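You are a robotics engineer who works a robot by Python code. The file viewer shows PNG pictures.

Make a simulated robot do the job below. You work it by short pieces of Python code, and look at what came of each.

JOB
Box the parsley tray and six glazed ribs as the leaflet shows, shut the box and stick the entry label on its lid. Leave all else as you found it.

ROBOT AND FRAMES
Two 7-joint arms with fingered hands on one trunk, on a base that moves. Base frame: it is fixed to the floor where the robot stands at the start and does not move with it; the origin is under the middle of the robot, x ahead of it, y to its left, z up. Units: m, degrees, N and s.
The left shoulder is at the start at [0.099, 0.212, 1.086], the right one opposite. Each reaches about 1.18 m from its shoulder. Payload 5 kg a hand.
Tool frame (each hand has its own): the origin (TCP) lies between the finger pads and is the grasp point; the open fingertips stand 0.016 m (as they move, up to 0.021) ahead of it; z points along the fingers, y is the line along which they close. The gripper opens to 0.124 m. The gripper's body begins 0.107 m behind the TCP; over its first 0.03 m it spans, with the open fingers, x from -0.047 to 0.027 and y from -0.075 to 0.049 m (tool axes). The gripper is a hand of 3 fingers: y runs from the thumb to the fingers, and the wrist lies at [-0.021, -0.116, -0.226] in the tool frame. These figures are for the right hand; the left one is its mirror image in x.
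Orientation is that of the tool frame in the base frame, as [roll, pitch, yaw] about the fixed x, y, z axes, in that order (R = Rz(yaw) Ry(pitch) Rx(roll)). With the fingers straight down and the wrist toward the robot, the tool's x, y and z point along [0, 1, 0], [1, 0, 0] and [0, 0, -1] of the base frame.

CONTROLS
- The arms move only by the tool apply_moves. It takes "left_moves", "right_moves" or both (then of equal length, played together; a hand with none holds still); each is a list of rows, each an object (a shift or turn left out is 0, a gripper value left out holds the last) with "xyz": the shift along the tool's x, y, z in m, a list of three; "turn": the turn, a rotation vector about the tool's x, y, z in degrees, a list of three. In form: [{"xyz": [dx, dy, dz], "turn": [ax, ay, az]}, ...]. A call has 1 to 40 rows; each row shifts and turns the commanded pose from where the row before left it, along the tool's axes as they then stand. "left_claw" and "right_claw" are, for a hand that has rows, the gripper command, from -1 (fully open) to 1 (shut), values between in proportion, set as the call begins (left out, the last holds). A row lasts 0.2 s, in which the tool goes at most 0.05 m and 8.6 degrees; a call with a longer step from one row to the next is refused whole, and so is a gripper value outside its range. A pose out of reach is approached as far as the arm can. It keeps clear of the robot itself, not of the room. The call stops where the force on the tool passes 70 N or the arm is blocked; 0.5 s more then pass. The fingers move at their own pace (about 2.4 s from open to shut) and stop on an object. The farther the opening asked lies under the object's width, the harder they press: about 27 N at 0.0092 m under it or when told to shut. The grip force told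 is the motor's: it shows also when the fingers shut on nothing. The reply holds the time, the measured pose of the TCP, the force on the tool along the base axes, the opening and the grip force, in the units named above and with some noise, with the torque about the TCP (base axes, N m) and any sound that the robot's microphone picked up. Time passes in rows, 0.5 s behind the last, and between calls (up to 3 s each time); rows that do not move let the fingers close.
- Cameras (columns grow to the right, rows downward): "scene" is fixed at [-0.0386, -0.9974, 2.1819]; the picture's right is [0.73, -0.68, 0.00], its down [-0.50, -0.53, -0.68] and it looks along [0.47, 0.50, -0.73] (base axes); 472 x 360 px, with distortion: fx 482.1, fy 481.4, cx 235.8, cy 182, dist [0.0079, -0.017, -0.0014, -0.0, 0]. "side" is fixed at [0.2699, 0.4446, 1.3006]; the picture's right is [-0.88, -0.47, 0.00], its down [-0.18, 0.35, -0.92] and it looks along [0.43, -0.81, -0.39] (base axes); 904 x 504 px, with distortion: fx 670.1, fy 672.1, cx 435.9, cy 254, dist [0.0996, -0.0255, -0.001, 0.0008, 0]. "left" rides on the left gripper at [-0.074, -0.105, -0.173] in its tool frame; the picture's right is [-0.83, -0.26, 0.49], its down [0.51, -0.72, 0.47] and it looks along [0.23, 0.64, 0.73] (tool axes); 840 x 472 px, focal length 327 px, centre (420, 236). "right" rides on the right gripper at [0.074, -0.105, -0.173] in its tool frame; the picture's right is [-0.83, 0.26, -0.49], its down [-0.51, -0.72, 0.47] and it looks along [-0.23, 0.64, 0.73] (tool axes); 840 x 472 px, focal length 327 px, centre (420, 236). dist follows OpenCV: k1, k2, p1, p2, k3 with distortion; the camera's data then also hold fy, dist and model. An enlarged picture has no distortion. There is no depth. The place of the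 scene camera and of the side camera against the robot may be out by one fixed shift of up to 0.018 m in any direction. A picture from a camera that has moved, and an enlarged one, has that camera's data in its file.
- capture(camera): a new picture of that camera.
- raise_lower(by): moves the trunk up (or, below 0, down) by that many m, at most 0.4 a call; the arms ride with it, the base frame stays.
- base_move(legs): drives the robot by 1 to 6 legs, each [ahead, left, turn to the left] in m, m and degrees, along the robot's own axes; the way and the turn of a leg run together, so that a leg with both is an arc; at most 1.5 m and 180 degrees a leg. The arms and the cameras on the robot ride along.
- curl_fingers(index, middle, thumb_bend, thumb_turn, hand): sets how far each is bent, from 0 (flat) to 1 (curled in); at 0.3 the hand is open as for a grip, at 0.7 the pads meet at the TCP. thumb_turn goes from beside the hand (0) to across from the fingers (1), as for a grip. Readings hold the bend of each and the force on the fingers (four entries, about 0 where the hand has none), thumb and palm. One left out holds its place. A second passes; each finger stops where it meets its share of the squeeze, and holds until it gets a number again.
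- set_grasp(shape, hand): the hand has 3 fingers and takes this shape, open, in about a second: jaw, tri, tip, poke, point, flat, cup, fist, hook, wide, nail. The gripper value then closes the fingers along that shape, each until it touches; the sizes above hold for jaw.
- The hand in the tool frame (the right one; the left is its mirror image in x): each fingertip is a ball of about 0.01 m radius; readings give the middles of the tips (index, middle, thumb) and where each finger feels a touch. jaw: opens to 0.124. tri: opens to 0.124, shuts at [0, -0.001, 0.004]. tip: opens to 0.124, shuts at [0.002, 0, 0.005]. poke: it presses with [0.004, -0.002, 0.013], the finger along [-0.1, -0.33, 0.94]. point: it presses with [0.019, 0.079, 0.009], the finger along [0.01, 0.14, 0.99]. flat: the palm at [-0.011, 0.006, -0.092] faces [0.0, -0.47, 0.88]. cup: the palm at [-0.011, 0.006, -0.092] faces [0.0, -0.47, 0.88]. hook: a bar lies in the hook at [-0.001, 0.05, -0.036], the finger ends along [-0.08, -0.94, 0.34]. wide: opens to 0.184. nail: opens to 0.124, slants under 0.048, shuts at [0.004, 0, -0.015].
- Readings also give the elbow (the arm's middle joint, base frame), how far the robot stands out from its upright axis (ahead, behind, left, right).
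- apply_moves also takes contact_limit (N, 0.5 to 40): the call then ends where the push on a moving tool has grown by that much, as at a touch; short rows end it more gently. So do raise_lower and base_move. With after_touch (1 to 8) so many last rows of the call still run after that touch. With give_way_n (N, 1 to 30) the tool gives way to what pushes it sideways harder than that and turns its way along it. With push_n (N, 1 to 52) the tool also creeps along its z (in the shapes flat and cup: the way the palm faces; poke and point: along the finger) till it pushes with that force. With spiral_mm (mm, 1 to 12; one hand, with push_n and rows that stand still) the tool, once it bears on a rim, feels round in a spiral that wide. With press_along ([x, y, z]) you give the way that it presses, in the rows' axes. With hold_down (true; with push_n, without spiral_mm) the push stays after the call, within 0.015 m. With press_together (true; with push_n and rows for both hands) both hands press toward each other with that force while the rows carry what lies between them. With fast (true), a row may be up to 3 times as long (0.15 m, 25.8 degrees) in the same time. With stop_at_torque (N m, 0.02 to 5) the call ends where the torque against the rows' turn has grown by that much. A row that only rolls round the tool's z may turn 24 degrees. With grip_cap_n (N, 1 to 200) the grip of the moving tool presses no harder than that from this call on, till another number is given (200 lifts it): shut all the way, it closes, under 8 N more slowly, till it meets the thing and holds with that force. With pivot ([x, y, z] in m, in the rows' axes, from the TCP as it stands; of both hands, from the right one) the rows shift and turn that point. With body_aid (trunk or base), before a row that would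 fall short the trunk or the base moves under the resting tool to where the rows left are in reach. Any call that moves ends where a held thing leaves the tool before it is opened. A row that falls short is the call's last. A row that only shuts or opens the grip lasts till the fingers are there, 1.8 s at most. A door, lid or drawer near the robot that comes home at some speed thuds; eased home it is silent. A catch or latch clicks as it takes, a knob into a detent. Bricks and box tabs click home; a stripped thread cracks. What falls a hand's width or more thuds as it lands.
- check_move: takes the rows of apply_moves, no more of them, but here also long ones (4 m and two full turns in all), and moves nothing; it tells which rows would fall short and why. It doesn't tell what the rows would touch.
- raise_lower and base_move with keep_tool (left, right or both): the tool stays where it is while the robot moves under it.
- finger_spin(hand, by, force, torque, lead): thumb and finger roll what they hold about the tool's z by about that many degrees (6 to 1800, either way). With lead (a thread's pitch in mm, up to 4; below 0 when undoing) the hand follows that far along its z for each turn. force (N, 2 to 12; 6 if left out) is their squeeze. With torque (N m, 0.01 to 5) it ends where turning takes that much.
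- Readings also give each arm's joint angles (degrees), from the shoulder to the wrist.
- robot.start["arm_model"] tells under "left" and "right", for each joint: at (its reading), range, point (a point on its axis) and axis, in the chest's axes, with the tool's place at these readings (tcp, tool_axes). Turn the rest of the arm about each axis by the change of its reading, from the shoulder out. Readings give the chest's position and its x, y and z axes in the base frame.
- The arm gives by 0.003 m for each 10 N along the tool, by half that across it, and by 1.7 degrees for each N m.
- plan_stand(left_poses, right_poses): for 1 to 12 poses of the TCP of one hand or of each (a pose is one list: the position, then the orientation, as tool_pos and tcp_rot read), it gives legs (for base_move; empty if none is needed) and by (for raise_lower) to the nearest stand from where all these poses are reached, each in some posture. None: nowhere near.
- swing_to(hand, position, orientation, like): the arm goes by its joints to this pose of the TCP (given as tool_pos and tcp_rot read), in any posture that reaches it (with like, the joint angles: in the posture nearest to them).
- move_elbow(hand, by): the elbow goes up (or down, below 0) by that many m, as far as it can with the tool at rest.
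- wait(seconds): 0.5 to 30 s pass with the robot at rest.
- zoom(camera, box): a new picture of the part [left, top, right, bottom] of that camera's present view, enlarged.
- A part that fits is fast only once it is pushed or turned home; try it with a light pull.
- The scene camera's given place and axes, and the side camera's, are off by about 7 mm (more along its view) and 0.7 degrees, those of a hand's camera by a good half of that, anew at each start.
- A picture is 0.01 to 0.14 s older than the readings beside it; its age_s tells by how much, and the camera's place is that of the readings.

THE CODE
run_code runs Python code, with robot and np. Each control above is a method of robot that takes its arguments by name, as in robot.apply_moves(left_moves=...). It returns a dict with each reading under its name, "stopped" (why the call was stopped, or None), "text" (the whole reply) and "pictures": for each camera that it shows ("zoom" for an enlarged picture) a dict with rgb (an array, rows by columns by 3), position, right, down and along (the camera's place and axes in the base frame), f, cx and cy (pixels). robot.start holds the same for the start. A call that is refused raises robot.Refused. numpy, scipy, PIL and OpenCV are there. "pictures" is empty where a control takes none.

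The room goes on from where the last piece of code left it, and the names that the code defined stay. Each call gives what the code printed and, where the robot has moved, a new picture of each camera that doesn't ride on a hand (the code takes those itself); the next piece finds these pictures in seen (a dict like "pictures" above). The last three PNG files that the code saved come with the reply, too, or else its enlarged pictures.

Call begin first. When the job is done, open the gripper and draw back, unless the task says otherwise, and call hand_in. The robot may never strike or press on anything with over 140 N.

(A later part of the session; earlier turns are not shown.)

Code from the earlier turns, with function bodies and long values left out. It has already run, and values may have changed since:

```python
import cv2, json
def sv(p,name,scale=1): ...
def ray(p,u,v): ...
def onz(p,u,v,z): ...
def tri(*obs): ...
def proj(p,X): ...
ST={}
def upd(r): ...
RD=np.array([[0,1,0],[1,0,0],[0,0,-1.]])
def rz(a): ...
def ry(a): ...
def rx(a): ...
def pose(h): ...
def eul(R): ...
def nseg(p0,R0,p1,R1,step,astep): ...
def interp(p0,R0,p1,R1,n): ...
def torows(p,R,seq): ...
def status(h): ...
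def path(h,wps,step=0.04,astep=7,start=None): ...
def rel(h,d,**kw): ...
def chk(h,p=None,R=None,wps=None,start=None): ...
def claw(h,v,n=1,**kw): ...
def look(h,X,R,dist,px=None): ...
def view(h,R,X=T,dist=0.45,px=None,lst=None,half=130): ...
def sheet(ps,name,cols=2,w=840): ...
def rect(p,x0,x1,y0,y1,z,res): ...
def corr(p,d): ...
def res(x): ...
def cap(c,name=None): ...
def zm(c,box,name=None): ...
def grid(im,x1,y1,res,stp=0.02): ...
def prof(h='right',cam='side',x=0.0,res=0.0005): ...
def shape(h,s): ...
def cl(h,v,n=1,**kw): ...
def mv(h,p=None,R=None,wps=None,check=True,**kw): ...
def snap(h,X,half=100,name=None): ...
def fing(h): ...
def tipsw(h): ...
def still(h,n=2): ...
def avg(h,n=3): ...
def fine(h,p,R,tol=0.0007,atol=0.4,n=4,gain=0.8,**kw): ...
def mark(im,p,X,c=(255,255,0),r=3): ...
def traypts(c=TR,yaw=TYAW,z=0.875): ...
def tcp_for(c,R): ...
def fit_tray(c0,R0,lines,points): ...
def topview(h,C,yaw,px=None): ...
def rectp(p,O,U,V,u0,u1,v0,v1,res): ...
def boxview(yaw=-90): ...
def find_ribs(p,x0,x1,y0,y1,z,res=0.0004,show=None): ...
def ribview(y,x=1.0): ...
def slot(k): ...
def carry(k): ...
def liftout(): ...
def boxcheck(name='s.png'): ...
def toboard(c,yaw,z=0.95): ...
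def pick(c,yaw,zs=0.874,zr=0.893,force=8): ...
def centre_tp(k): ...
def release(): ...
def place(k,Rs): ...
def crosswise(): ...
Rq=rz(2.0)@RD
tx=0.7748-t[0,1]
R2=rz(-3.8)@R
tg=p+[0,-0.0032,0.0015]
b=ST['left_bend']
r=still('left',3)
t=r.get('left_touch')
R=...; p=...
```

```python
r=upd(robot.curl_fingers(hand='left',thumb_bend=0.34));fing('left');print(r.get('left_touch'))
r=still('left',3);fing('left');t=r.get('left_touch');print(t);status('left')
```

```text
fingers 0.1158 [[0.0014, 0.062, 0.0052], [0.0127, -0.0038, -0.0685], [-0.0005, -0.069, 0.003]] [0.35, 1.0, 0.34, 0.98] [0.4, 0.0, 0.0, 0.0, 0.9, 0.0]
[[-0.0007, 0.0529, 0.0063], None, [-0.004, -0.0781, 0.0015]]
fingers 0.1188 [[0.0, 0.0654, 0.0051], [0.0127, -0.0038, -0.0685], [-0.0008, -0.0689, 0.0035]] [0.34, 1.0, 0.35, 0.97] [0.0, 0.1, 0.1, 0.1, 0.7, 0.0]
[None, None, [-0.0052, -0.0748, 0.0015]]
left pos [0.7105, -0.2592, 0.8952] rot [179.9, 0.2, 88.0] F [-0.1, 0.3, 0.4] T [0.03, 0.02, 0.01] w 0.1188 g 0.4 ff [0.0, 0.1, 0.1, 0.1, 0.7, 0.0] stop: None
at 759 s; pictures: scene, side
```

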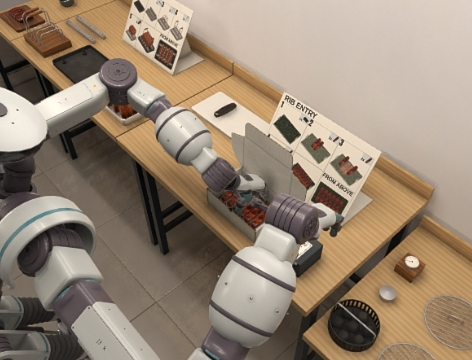

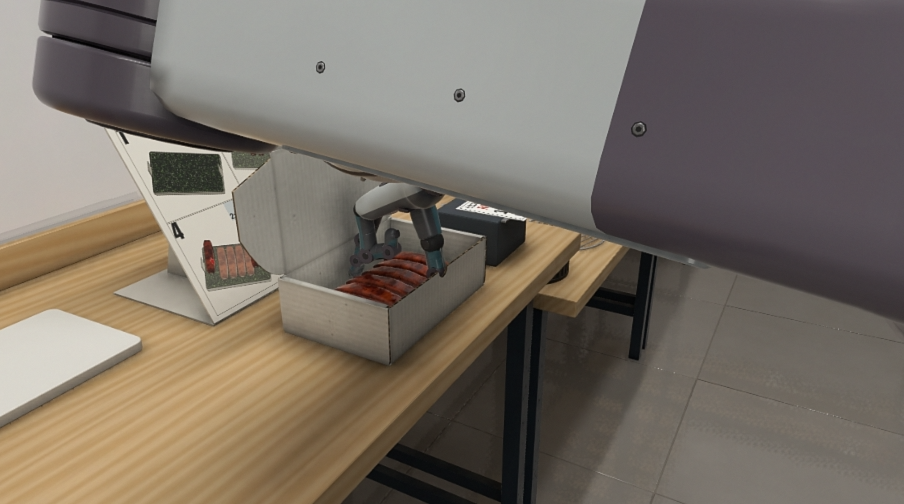

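```python
p,R=pose('left')
mv('left',p+[0,0,0.008],R,step=0.002,contact_limit=2.5);print(ST['left_finger forces'])
liftout()
f=boxview()
sv(np.vstack([grid(rect(f,0.61,0.81,-0.38,-0.10,z,0.00025)[0],0.81,-0.10,0.00025) for z in (0.878,0.9385)]),'s.png')
```

```text
left pos [0.7098, -0.2586, 0.9029] rot [179.8, 0.2, 88.0] F [0.8, 0.6, -0.2] T [-0.01, 0.0, -0.01] w 0.1191 g 0.6 ff [0.1, 0.0, 0.1, 0.0, 0.5, 0.0] stop: None
[0.1, 0.0, 0.1, 0.0, 0.5, 0.0]
left pos [0.7106, -0.2592, 0.9084] rot [179.9, 0.2, 88.0] F [-0.6, -0.5, 0.6] T [-0.01, 0.02, -0.02] w 0.1194 g 0.1 ff [0.1, 0.1, 0.1, 0.0, 0.3, 0.1] stop: stopped in row 3 (left hand): the held thing left the tool; the commanded pose is now the measured one
left pos [0.8183, -0.2657, 1.2404] rot [-155.4, -13.7, -2.7] F [0.2, 0.5, -1.4] T [0.03, 0.01, -0.02] w 0.1187 g 0.0 ff [0.0, 0.0, 0.1, 0.0, 0.1, 0.0] stop: None
at 774 s; pictures: scene, side, s.png
```

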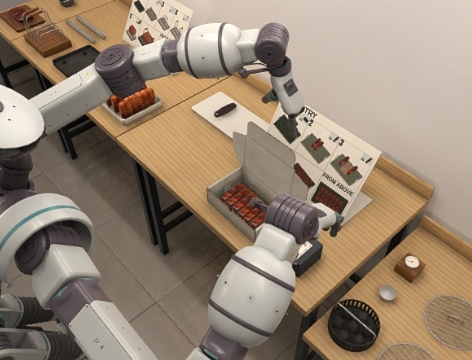

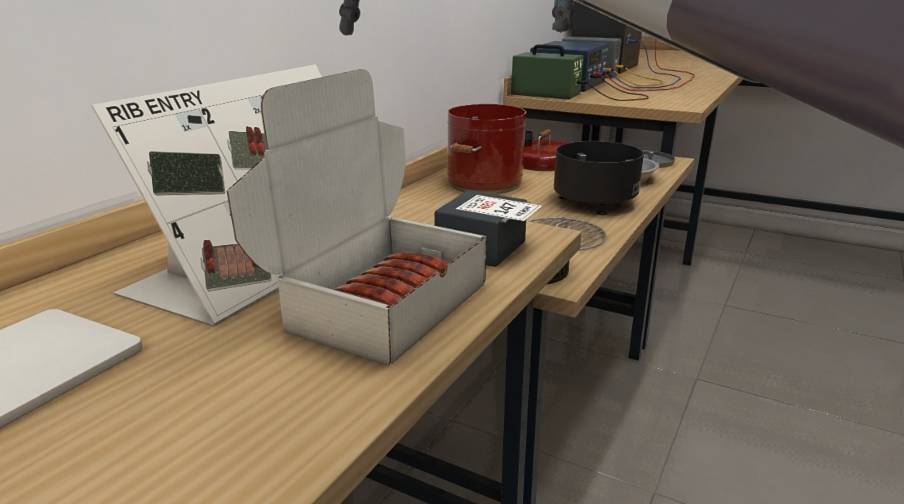

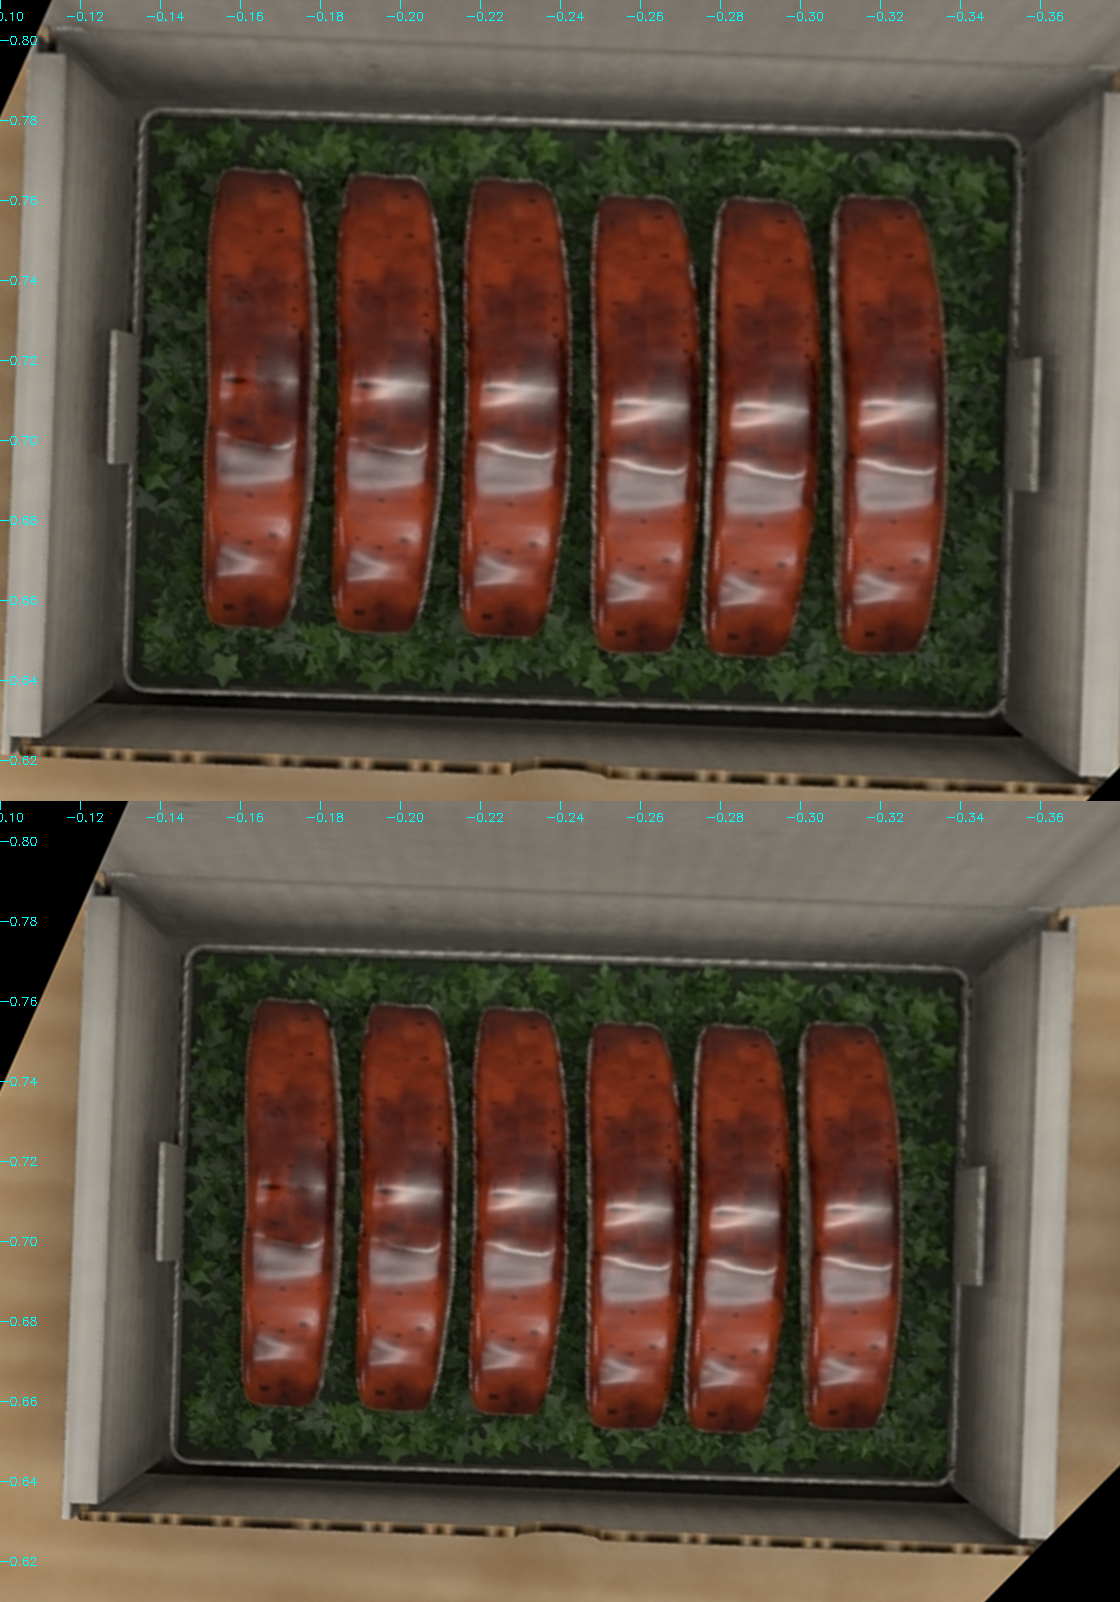

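```python
Zs3=zm('side',[220,55,500,370],'z1.png')
z=zm('side',[250,240,340,345],'z2.png')
sv(f,'l.png')
```

```text
at 777 s; pictures: z1.png, z2.png, l.png
```

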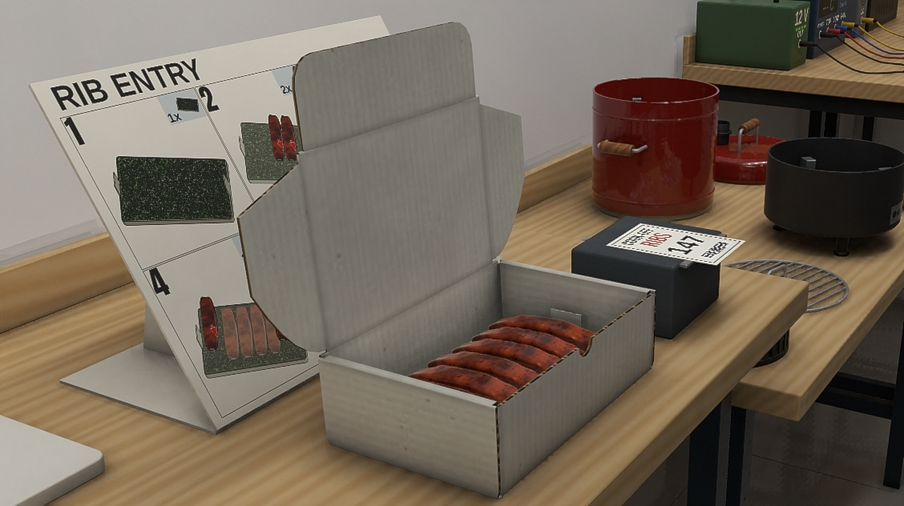

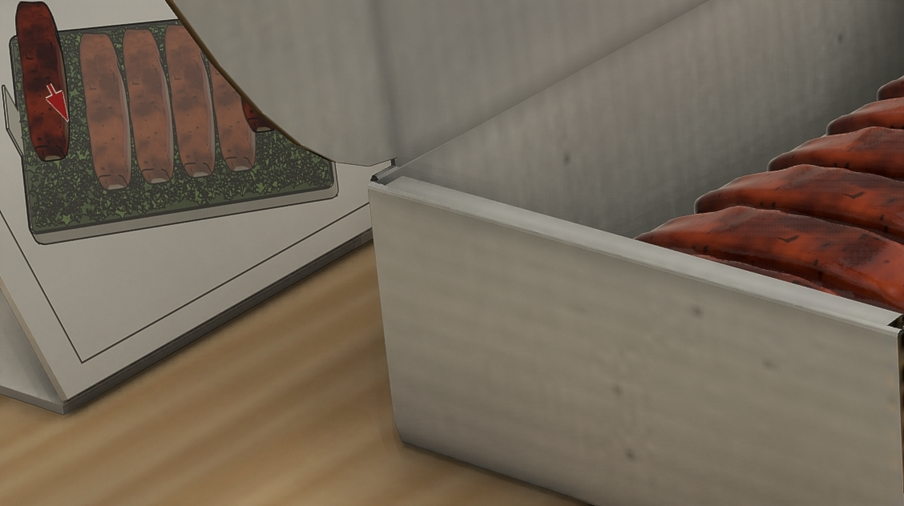

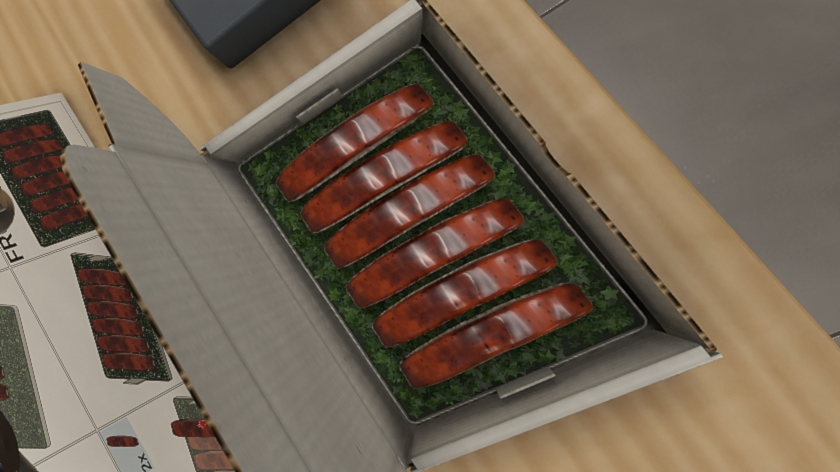

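```python
RL=rz(-90)@RD
mv('left',wps=[([0.80,-0.1,1.26],RL),([0.80,0.10,1.2],RL),([0.80,0.12,1.06],RL)])
shape('left','point');upd(robot.wait(seconds=1));fing('left')
r=upd(robot.curl_fingers(hand='left',index=0.05));upd(robot.wait(seconds=1));fing('left')
print(tipsw('left'),ST['left_joint angles'],ST['left_elbow'])
f=cap('left','l.png')
z=zm('scene',[160,70,300,210],'z1.png')
```

```text
left pos [0.801, 0.1214, 1.0581] rot [179.9, 0.1, -0.1] F [0.1, 0.9, -0.5] T [0.01, 0.01, -0.01] w 0.1199 g 0.1 ff [0.0, 0.1, 0.0, 0.1, 0.1, 0.1] stop: None
point 0.1187 [[-0.0182, 0.0771, -0.0002], [0.0139, -0.0083, -0.068], [-0.0232, 0.0368, -0.0328]] [0.29, 1.0, 1.0, 0.86] [0.1, 0.1, 0.1, 0.0, 0.1, 0.1]
fingers 0.0521 [[-0.014, 0.1009, -0.0111], [0.0139, -0.0083, -0.068], [-0.0232, 0.0368, -0.0328]] [0.13, 1.0, 1.0, 0.86] [0.1, 0.0, 0.0, 0.1, 0.0, 0.1]
[[0.7857 0.02   1.0693]
 [0.8139 0.1293 1.126 ]
 [0.7767 0.0842 1.0909]] [111.9, 39.0, -72.9, 80.4, 111.1, -77.9, -50.2] [0.466, 0.4828, 1.1981]
at 789 s; pictures: scene, side, l.png, z1.png
```

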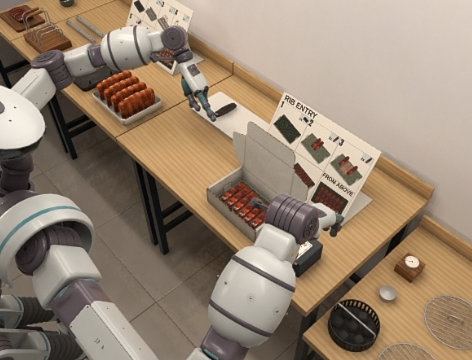

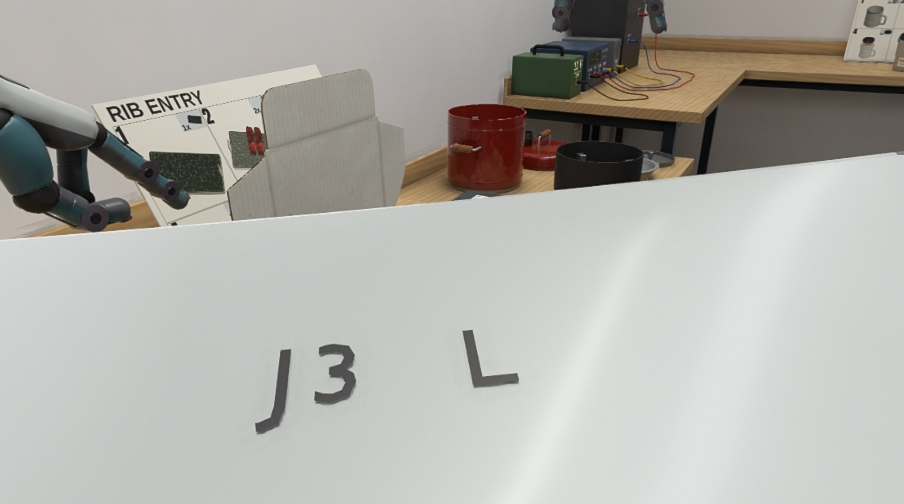

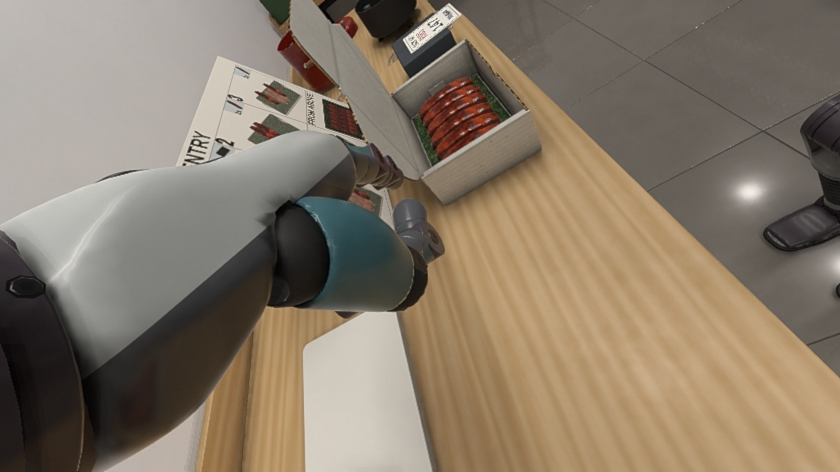

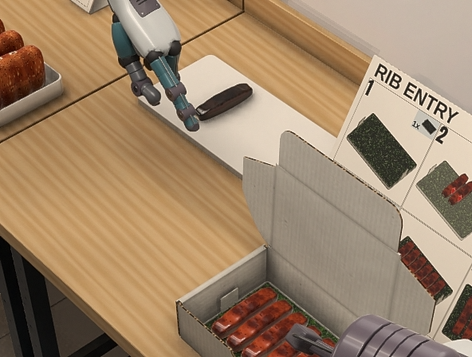

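```python
BX=np.array([0.7078,-0.2424]);BYAW=-2.2
ZT=0.9385
def frames(lam):
    bx,by=rz(BYAW)[:,0],rz(BYAW)[:,1];ez=np.array([0,0,1.]);l=np.radians(lam)
    H=np.array([*BX,ZT])+bx*0.0768
    return H,np.sin(l)*bx+np.cos(l)*ez,-np.cos(l)*bx+np.sin(l)*ez,by
FL=np.array([[0.001,0],[0.008,0.018],[0.025,0.039],[0.067,0.0635],[0.123,0.0635],[0.146,0]])
def lid_lines(lam,pl,pr,ps):
    H,u,n,by=frames(lam);L=[]
    L.append([H+by*0.112,H+by*0.112+u*0.153,H-by*0.112+u*0.153,H-by*0.112])
    for s,ph in((1,pl),(-1,pr)):
        d=np.cos(np.radians(ph))*by*s+np.sin(np.radians(ph))*n
        L.append([H+by*s*0.1125+u*a+d*b for a,b in FL])
    d=np.cos(np.radians(ps))*u+np.sin(np.radians(ps))*n;T_=H+u*0.153
    L.append([T_+by*a+d*b for a,b in[(0.107,0),(0.107,0.05),(0.09,0.067),(-0.09,0.067),(-0.107,0.05),(-0.107,0)]])
    bx=rz(BYAW)[:,0];C=np.array([*BX,ZT])
    L.append([C+bx*a+by*b for a,b in[(0.0768,0.1155),(-0.0768,0.1155),(-0.0768,-0.1155),(0.0768,-0.1155)]])
    return L
def draw(p,st,name=None):
    im=p['rgb'].copy()
    for l_ in lid_lines(*st):cv2.polylines(im,[np.round(proj(p,np.array(l_))).astype(np.int32)],False,(0,255,255),1,cv2.LINE_AA)
    if name:sv(im,name)
    return im
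upd(robot.curl_fingers(hand='left',index=0.0));upd(robot.wait(seconds=1));fing('left')
mv('right',[0.55,-0.50,1.2],RD,quiet=True)
def flap_pt(s,lam,ph,h=0.085,r=0.048,gap=0.0):
    H,u,n,by=frames(lam);a=np.radians(ph)
    d=np.cos(a)*by*s+np.sin(a)*n;m=-np.cos(a)*n+np.sin(a)*by*s
    return H+by*s*0.1125+u*h+d*r+m*(0.013+gap)
def tip_to(h,X,R):return np.array(X)-R@np.array(ST[h+'_fingertips'][0])
RL=rz(-92)@RD
X=flap_pt(1,4.5,0,gap=0.012)
mv('left',wps=[(tip_to('left',X+[0,0.05,0.01],RL),RL),(tip_to('left',X,RL),RL)],step=0.015)
def looks(st,cams=('right','side','left')):
    out={}
    for c in cams:
        if c=='side':p=zm('side',[215,55,505,370])
        elif c=='right':
            fr=cap('right');q=proj(fr,np.vstack([np.array(l_) for l_ in lid_lines(*st)]))
            p=zm('right',[max(0,q[:,0].min()-25),max(0,q[:,1].min()-25),min(840,q[:,0].max()+25),min(472,q[:,1].max()+25)])
        else:p=cap(c)
        draw(p,st,c+'.png');out[c]=p
    return out
V=looks((4.5,0,0,0))
```

```text
fingers 0.0667 [[-0.0156, 0.118, -0.0288], [0.0139, -0.0083, -0.068], [-0.0232, 0.0368, -0.0328]] [0.0, 1.0, 1.0, 0.86] [0.0, 0.0, 0.1, 0.1, 0.0, 0.0]
left pos [0.8433, 0.0333, 0.9935] rot [180.0, -0.2, -2.2] F [-0.3, -0.3, 0.1] T [0.01, 0.02, -0.01] w 0.0651 g 0.0 ff [0.0, 0.1, 0.0, 0.1, 0.1, 0.0] stop: None
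at 799 s; pictures: scene, side, right.png, side.png, left.png
```

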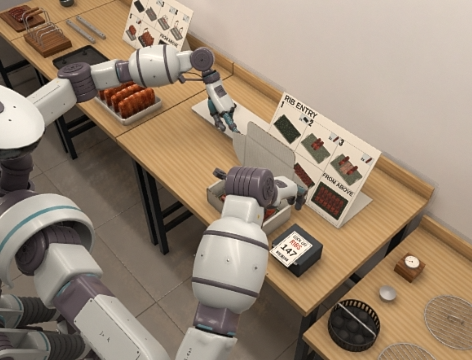

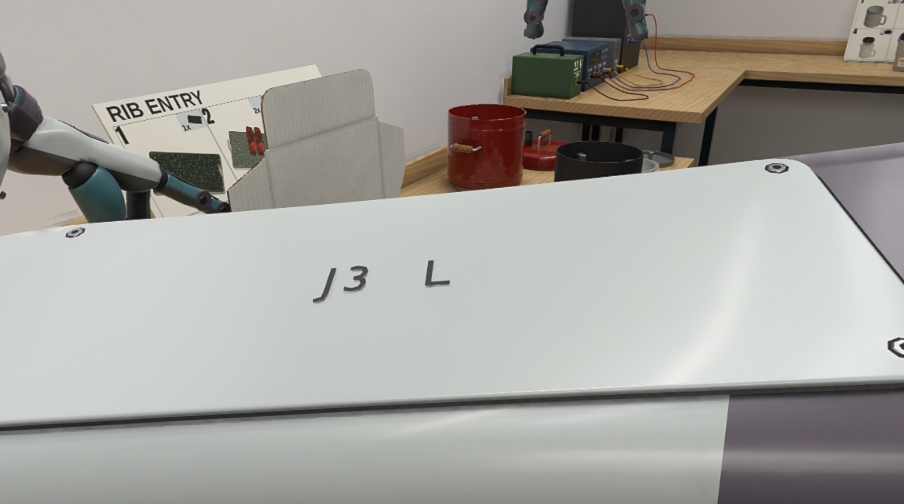

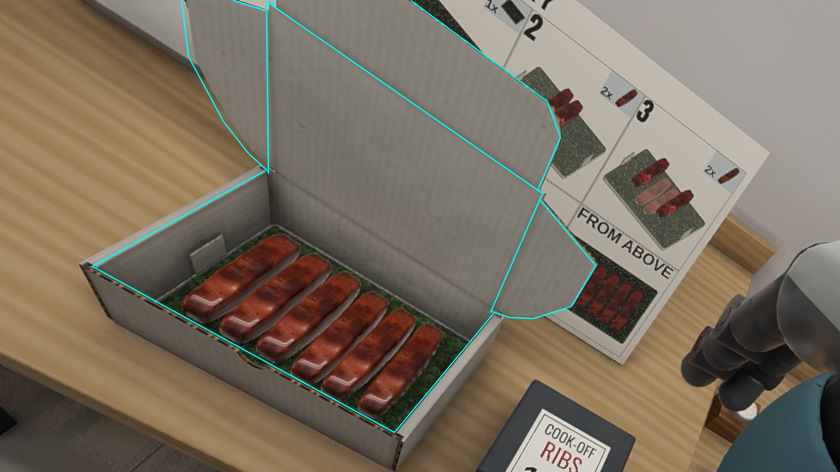

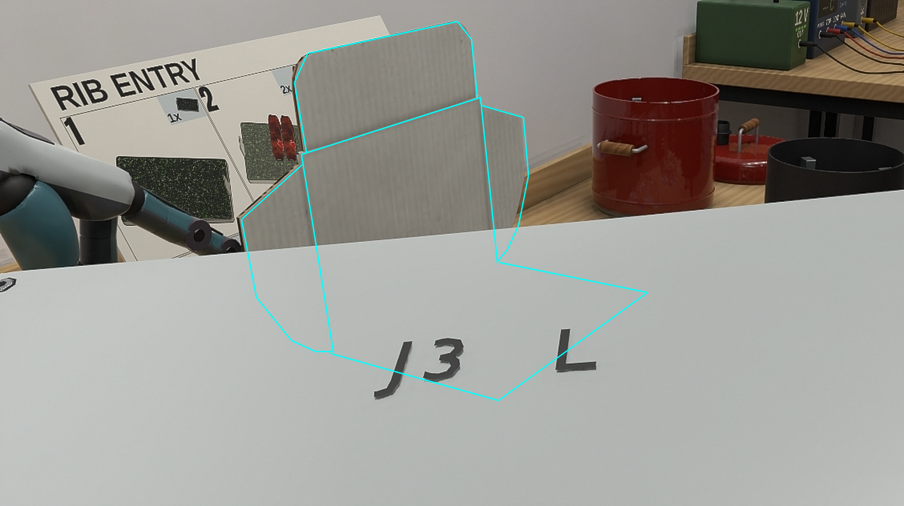

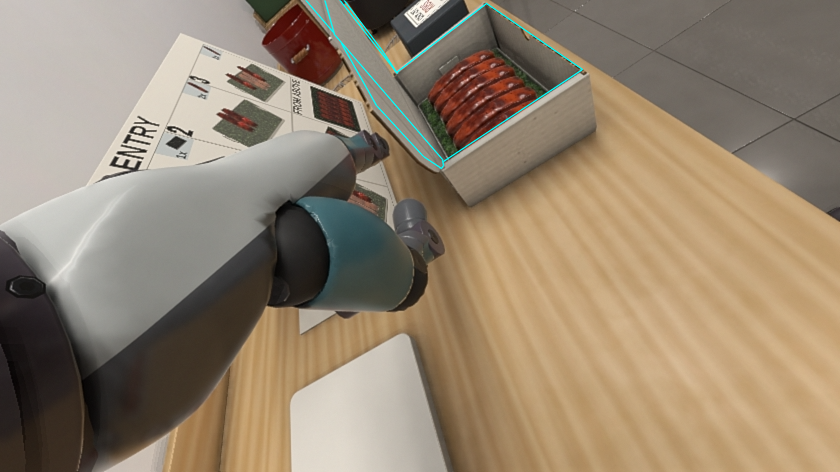

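```python
mv('right',[0.56,-0.44,1.28],RD,quiet=True)
def sweep(h,s,lam,a0,a1,R,da=7.5,r=0.048,hh=0.085,lim=6,gap=0):
    an=np.linspace(a0,a1,int(abs(a1-a0)/da)+1)
    return mv(h,wps=[(tip_to(h,flap_pt(s,lam,a,hh,r,gap),R),R) for a in an],step=0.008,contact_limit=lim,hold=3)
r=sweep('left',1,4.5,0,60,RL);print(r.get('left_mean force'),r.get('left_touch'))
V=looks((4.5,60,0,0))
```

```text
left pos [0.7819, 0.0191, 1.0016] rot [-179.8, 0.3, -1.8] F [0.2, 0.3, 0.6] T [-0.01, 0.06, 0.09] w 0.0637 g 0.3 ff [0.5, 0.1, 0.0, 0.0, 0.0, 0.1] stop: None
[0.87, 0.28, 0.43] [[-0.0228, 0.1168, -0.025], None, None]
at 808 s; pictures: scene, side, right.png, side.png, left.png
```

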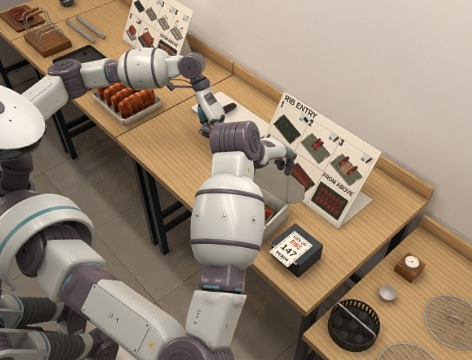

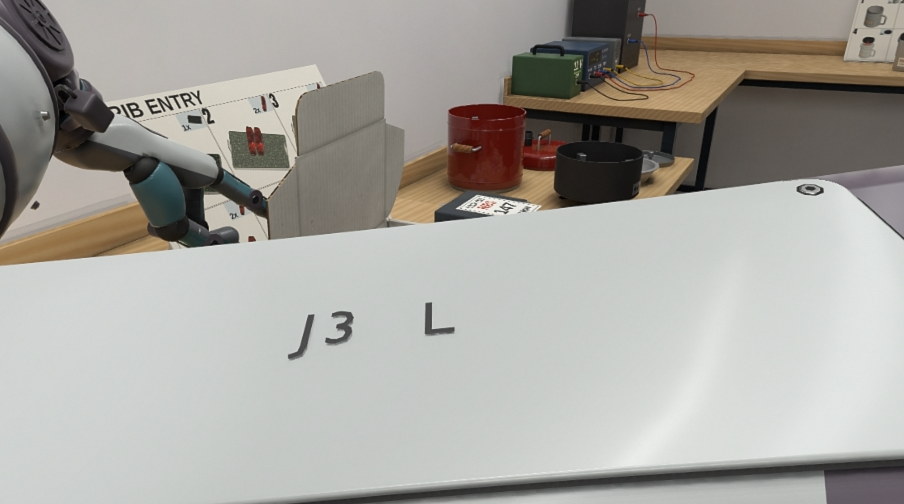

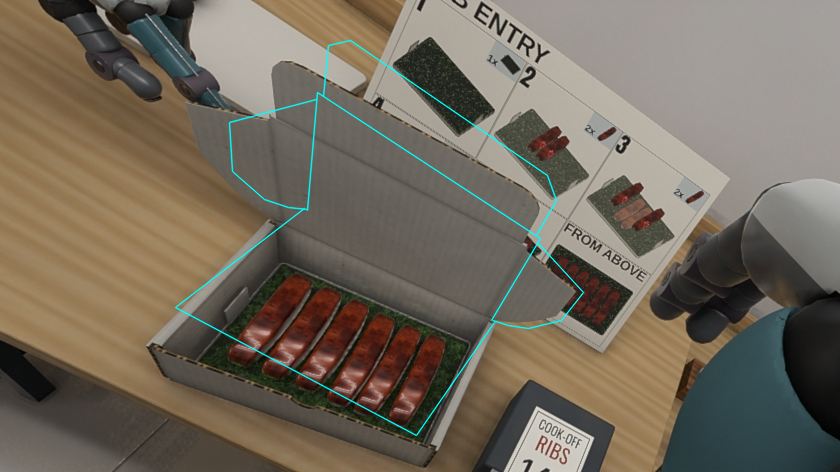

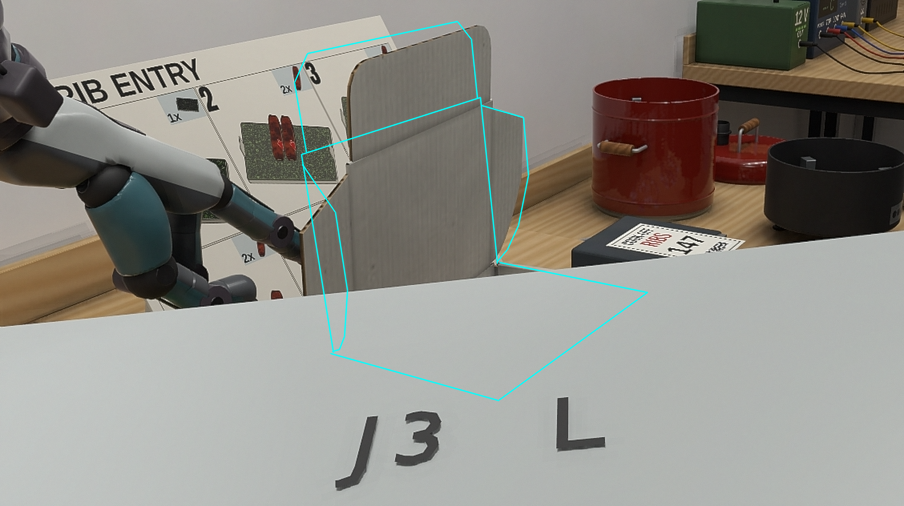

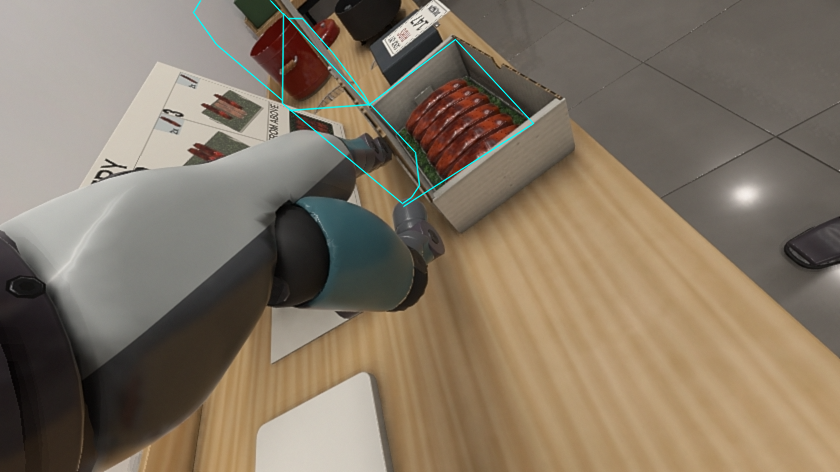

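```python
rel('left',[0.02,0.03,0],step=0.01)
rel('left',[0.0,0.05,0.03],step=0.02)
fr=snap('right',[0.72,-0.24,0.98],135,'r.png')
fl=cap('left','l.png')
sv(np.hstack([grid(rect(q,0.57,0.81,-0.40,-0.08,ZT,0.0004)[0],0.81,-0.08,0.0004) for q in (fr,fl)]),'s.png')
```

```text
left pos [0.8015, 0.0486, 1.0011] rot [-179.8, 0.2, -2.0] F [0.0, -0.1, -0.8] T [0.01, -0.02, 0.03] w 0.0666 g 0.1 ff [0.1, 0.0, 0.1, 0.0, 0.0, 0.0] stop: None
left pos [0.8017, 0.1006, 1.0319] rot [-179.8, 0.1, -2.0] F [0.1, 0.5, 0.2] T [0.0, -0.03, 0.02] w 0.0701 g 0.0 ff [0.0, 0.0, 0.1, 0.0, 0.1, 0.1] stop: None
at 814 s; pictures: scene, side, r.png, l.png, s.png
```

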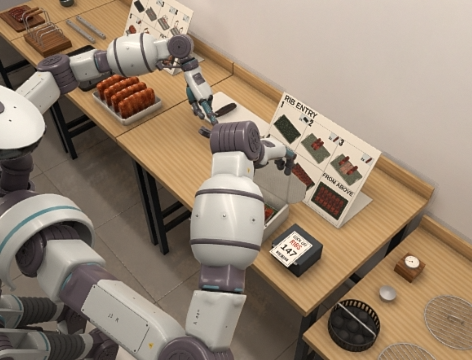

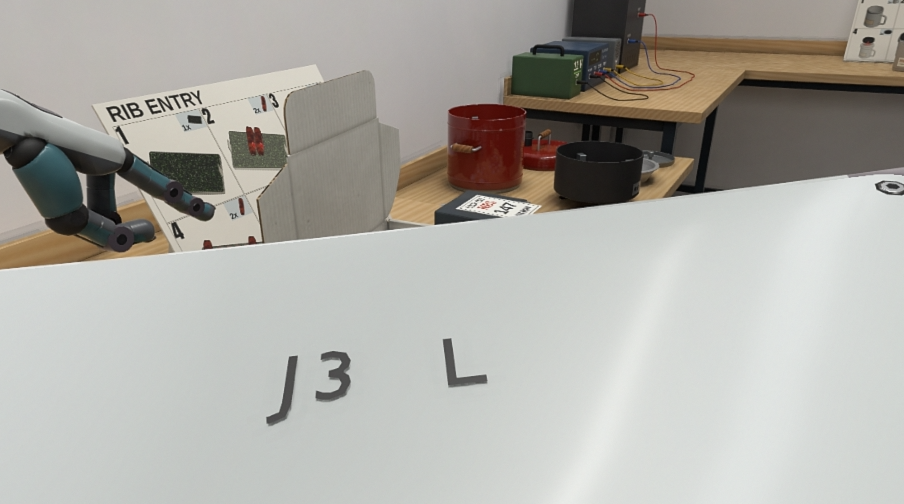

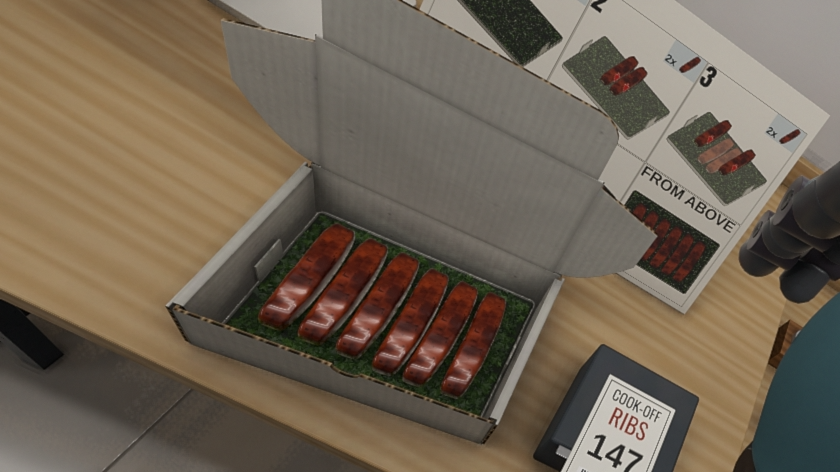

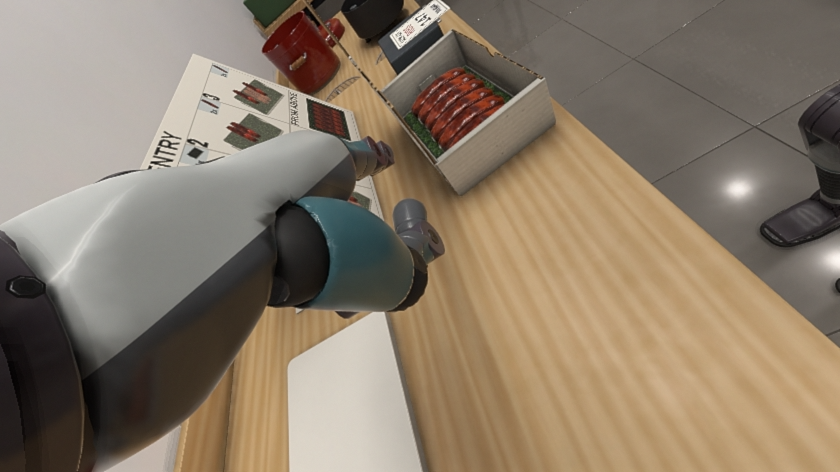

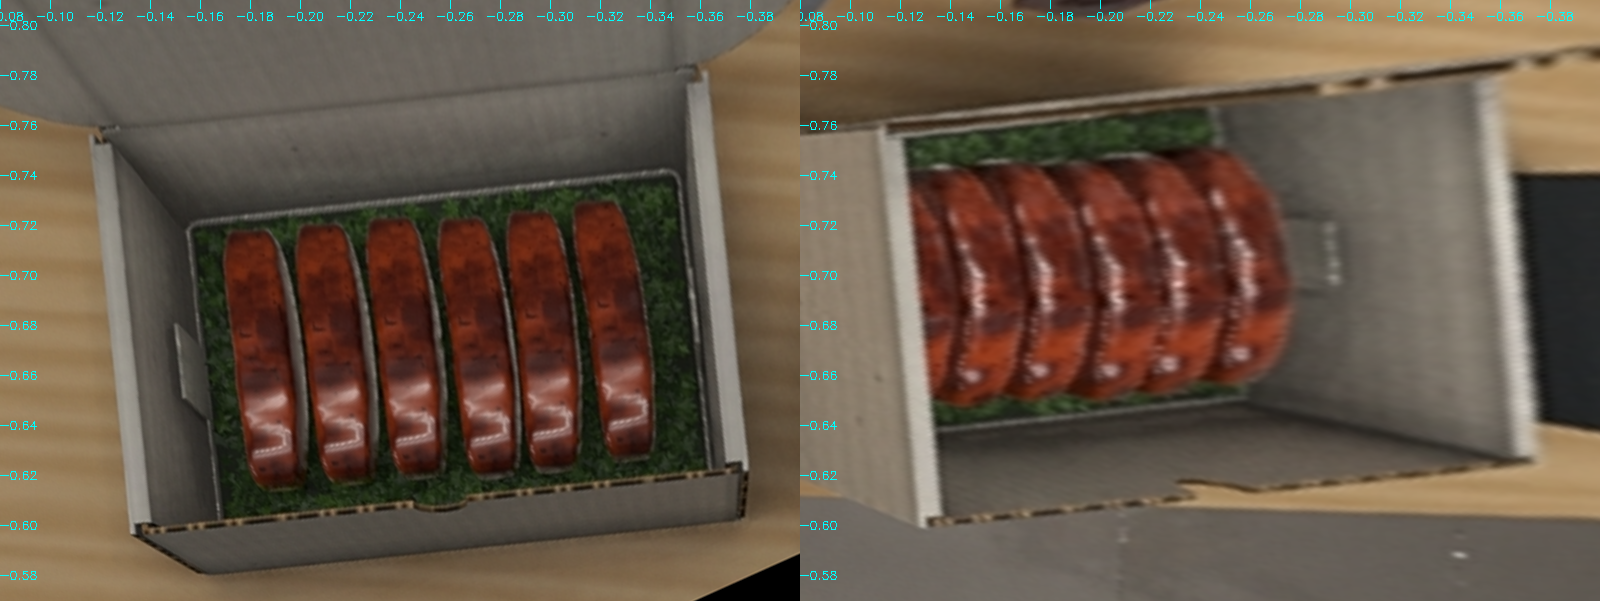

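```python
BX=np.array([0.6905,-0.2475]);BYAW=6.0
def boxpt(a,b,z):return np.array([*(BX+rz(BYAW)[:2,:2]@[a,b]),z])
Rh=rz(BYAW)@RD
ph=boxpt(-0.0783,0.045,0.930);print(ph)
chk('right',wps=[(ph+[0,0,0.12],Rh),(ph,Rh)])
ph=boxpt(-0.0783,-0.04,0.930);print(ph)
chk('right',wps=[(ph+[0,0,0.12],Rh),(ph,Rh)])
print(ST['right_joint angles'],ST['right_elbow'])
```

```text
[ 0.6079 -0.2109  0.93  ]
every row is in reach
right fingertips at the last pose, as now bent (base frame): [[0.679, -0.195, 0.926], [0.682, -0.219, 0.925], [0.536, -0.218, 0.928]]
[ 0.6168 -0.2955  0.93  ]
every row is in reach
right fingertips at the last pose, as now bent (base frame): [[0.688, -0.28, 0.927], [0.691, -0.303, 0.926], [0.545, -0.303, 0.928]]
[-15.3, 95.5, 79.4, 119.2, 90.3, -88.7, 34.6] [0.1363, -0.686, 1.2806]
at 817 s; pictures: scene, side
```

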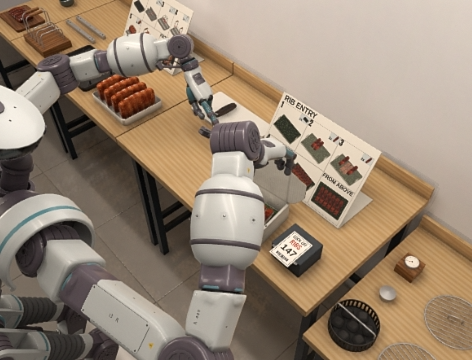

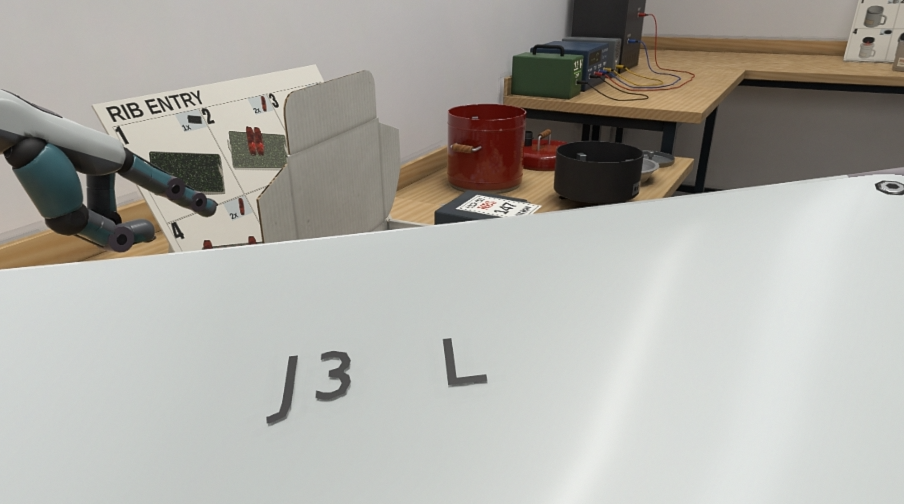

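```python
ph=boxpt(-0.0783,0.04,0.931)
mv('right',wps=[(ph+[0,-0.05,0.2],Rh),(ph+[0,0,0.045],Rh)],claw=0.55)
fine('right',ph+[0,0,0.04],Rh,tol=0.001,n=2);fing('right')
fr=cap('right');draw(fr,(2,0,0,0),'r.png')
mv('right',ph,Rh,step=0.005,contact_limit=2.5)
fine('right',ph,Rh,tol=0.001,n=2)
r=cl('right',1,4,grip_cap_n=20);fing('right');status('right');print(r.get('right_touch'))
fr=cap('right');draw(fr,(2,0,0,0),'r2.png')
```

```text
right pos [0.6066, -0.2158, 0.9754] rot [179.9, 0.3, 95.7] F [-1.4, -0.7, -1.2] T [0.0, -0.04, -0.02] w 0.0288 g 0.1 ff [0.0, 0.0, 0.0, 0.0, 0.1, 0.1] stop: None
fine err mm [ 0.6522 -0.2963  1.5   ] deg 0.30 F [-0.1, 0.2, 0.9]
jaw 0.0288 [[0.0077, 0.0239, 0.0048], [-0.0165, 0.023, 0.0053], [0.0001, -0.0239, 0.0038]] [0.61, 0.61, 0.61, 1.0] [0.0, 0.1, 0.0, 0.0, 0.0, 0.1]
right pos [0.6086, -0.2137, 0.9313] rot [-179.9, -0.1, 96.0] F [0.0, -0.1, 0.3] T [0.0, -0.03, 0.0] w 0.0288 g 0.1 ff [0.0, 0.0, 0.0, 0.0, 0.1, 0.0] stop: None
fine err mm [-0.3478  0.9037  0.2   ] deg 0.14 F [0.2, -1.0, -0.3]
jaw 0.0003 [[0.0074, 0.0066, 0.0039], [-0.0157, 0.0081, 0.0049], [0.0001, -0.0101, 0.004]] [0.71, 0.7, 0.69, 1.0] [11.0, 7.8, 0.0, 0.0, 17.9, 0.1]
right pos [0.6086, -0.2152, 0.931] rot [-179.9, -0.1, 96.1] F [1.2, 0.4, 0.6] T [-0.01, -0.02, 0.04] w 0.0003 g 20.0 ff [11.0, 7.8, 0.0, 0.0, 17.9, 0.1] stop: None
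[[0.0078, 0.0002, 0.0038], [-0.0165, 0.001, 0.0046], [-0.0004, -0.0023, 0.0031]]
at 829 s; pictures: scene, side, r.png, r2.png
```

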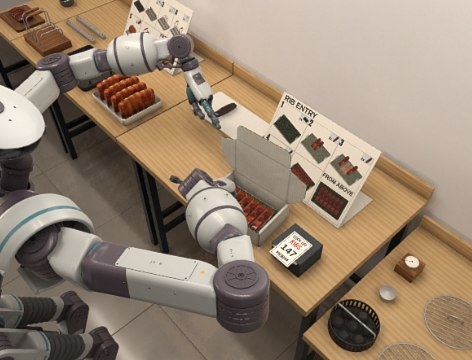

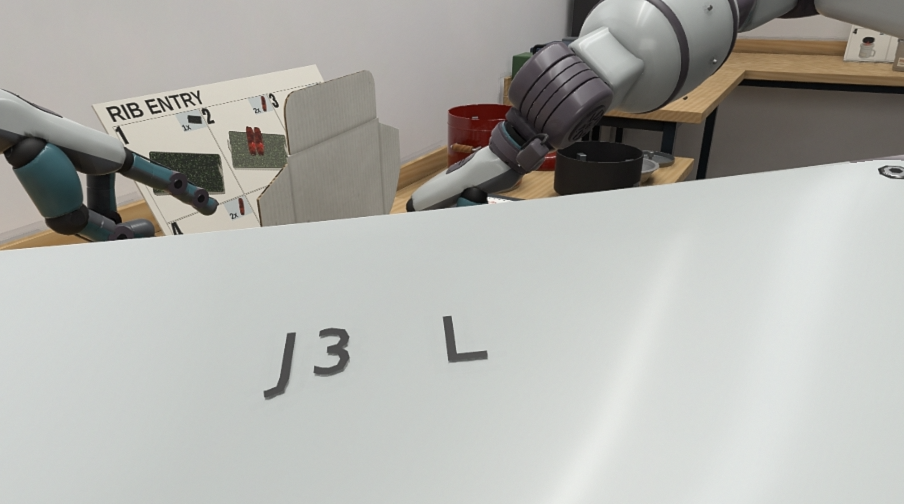

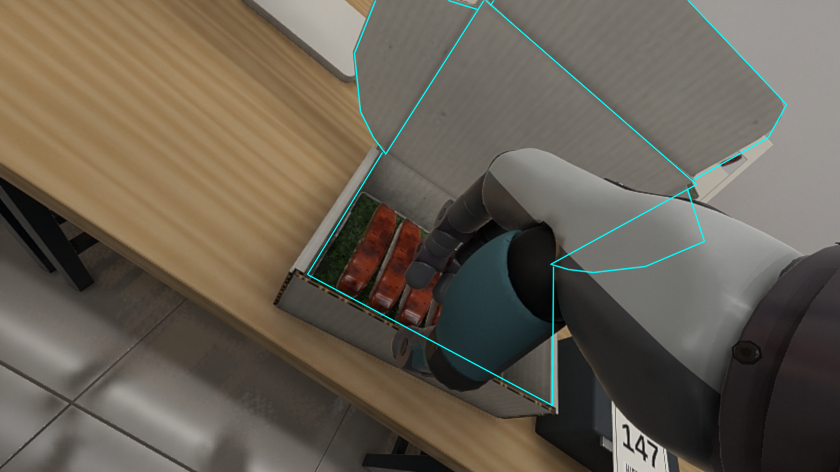

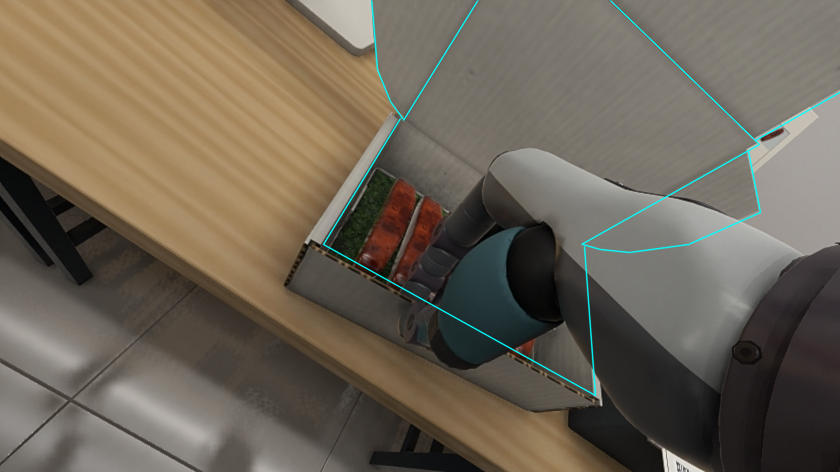

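```python
p,R=pose('right')
relb=rz(BYAW).T@(p-np.array([*BX,0]))
BXn=np.array([0.712,-0.228]);BYn=0.0
pn=np.array([*BXn,0])+rz(BYn)@relb;Rn=rz(BYn-BYAW)@R
mv('right',pn,Rn,step=0.004,astep=1.0,contact_limit=6)
fine('right',pn,Rn,tol=0.001,n=2)
BX=BXn;BYAW=BYn
r=upd(robot.apply_moves(right_moves=[{'xyz':[0,0,0]}]*4,push_n=7,hold_down=True));status('right')
fr=cap('right');draw(fr,(2,0,0,0),'r.png')
fl=cap('left');draw(fl,(2,0,0,0),'l.png')
zs=zm('side',[215,55,505,370]);draw(zs,(2,0,0,0),'z1.png')
```

```text
right pos [0.6331, -0.1895, 0.9313] rot [-180.0, -0.2, 90.1] F [-1.5, -0.7, 0.2] T [-0.02, -0.04, -0.01] w 0.0 g 20.0 ff [12.6, 6.3, 0.0, 0.1, 20.0, 0.0] stop: None
fine err mm [ 0.3751 -0.8839 -0.4   ] deg 0.20 F [-2.4, -1.0, -0.1]
right pos [0.6338, -0.1889, 0.9301] rot [179.9, 0.0, 90.1] F [-1.1, -2.1, 6.7] T [-0.02, 0.0, -0.01] w 0.0 g 20.0 ff [12.2, 7.0, 0.0, 0.0, 20.1, 0.1] stop: None
at 833 s; pictures: scene, side, r.png, l.png, z1.png
```

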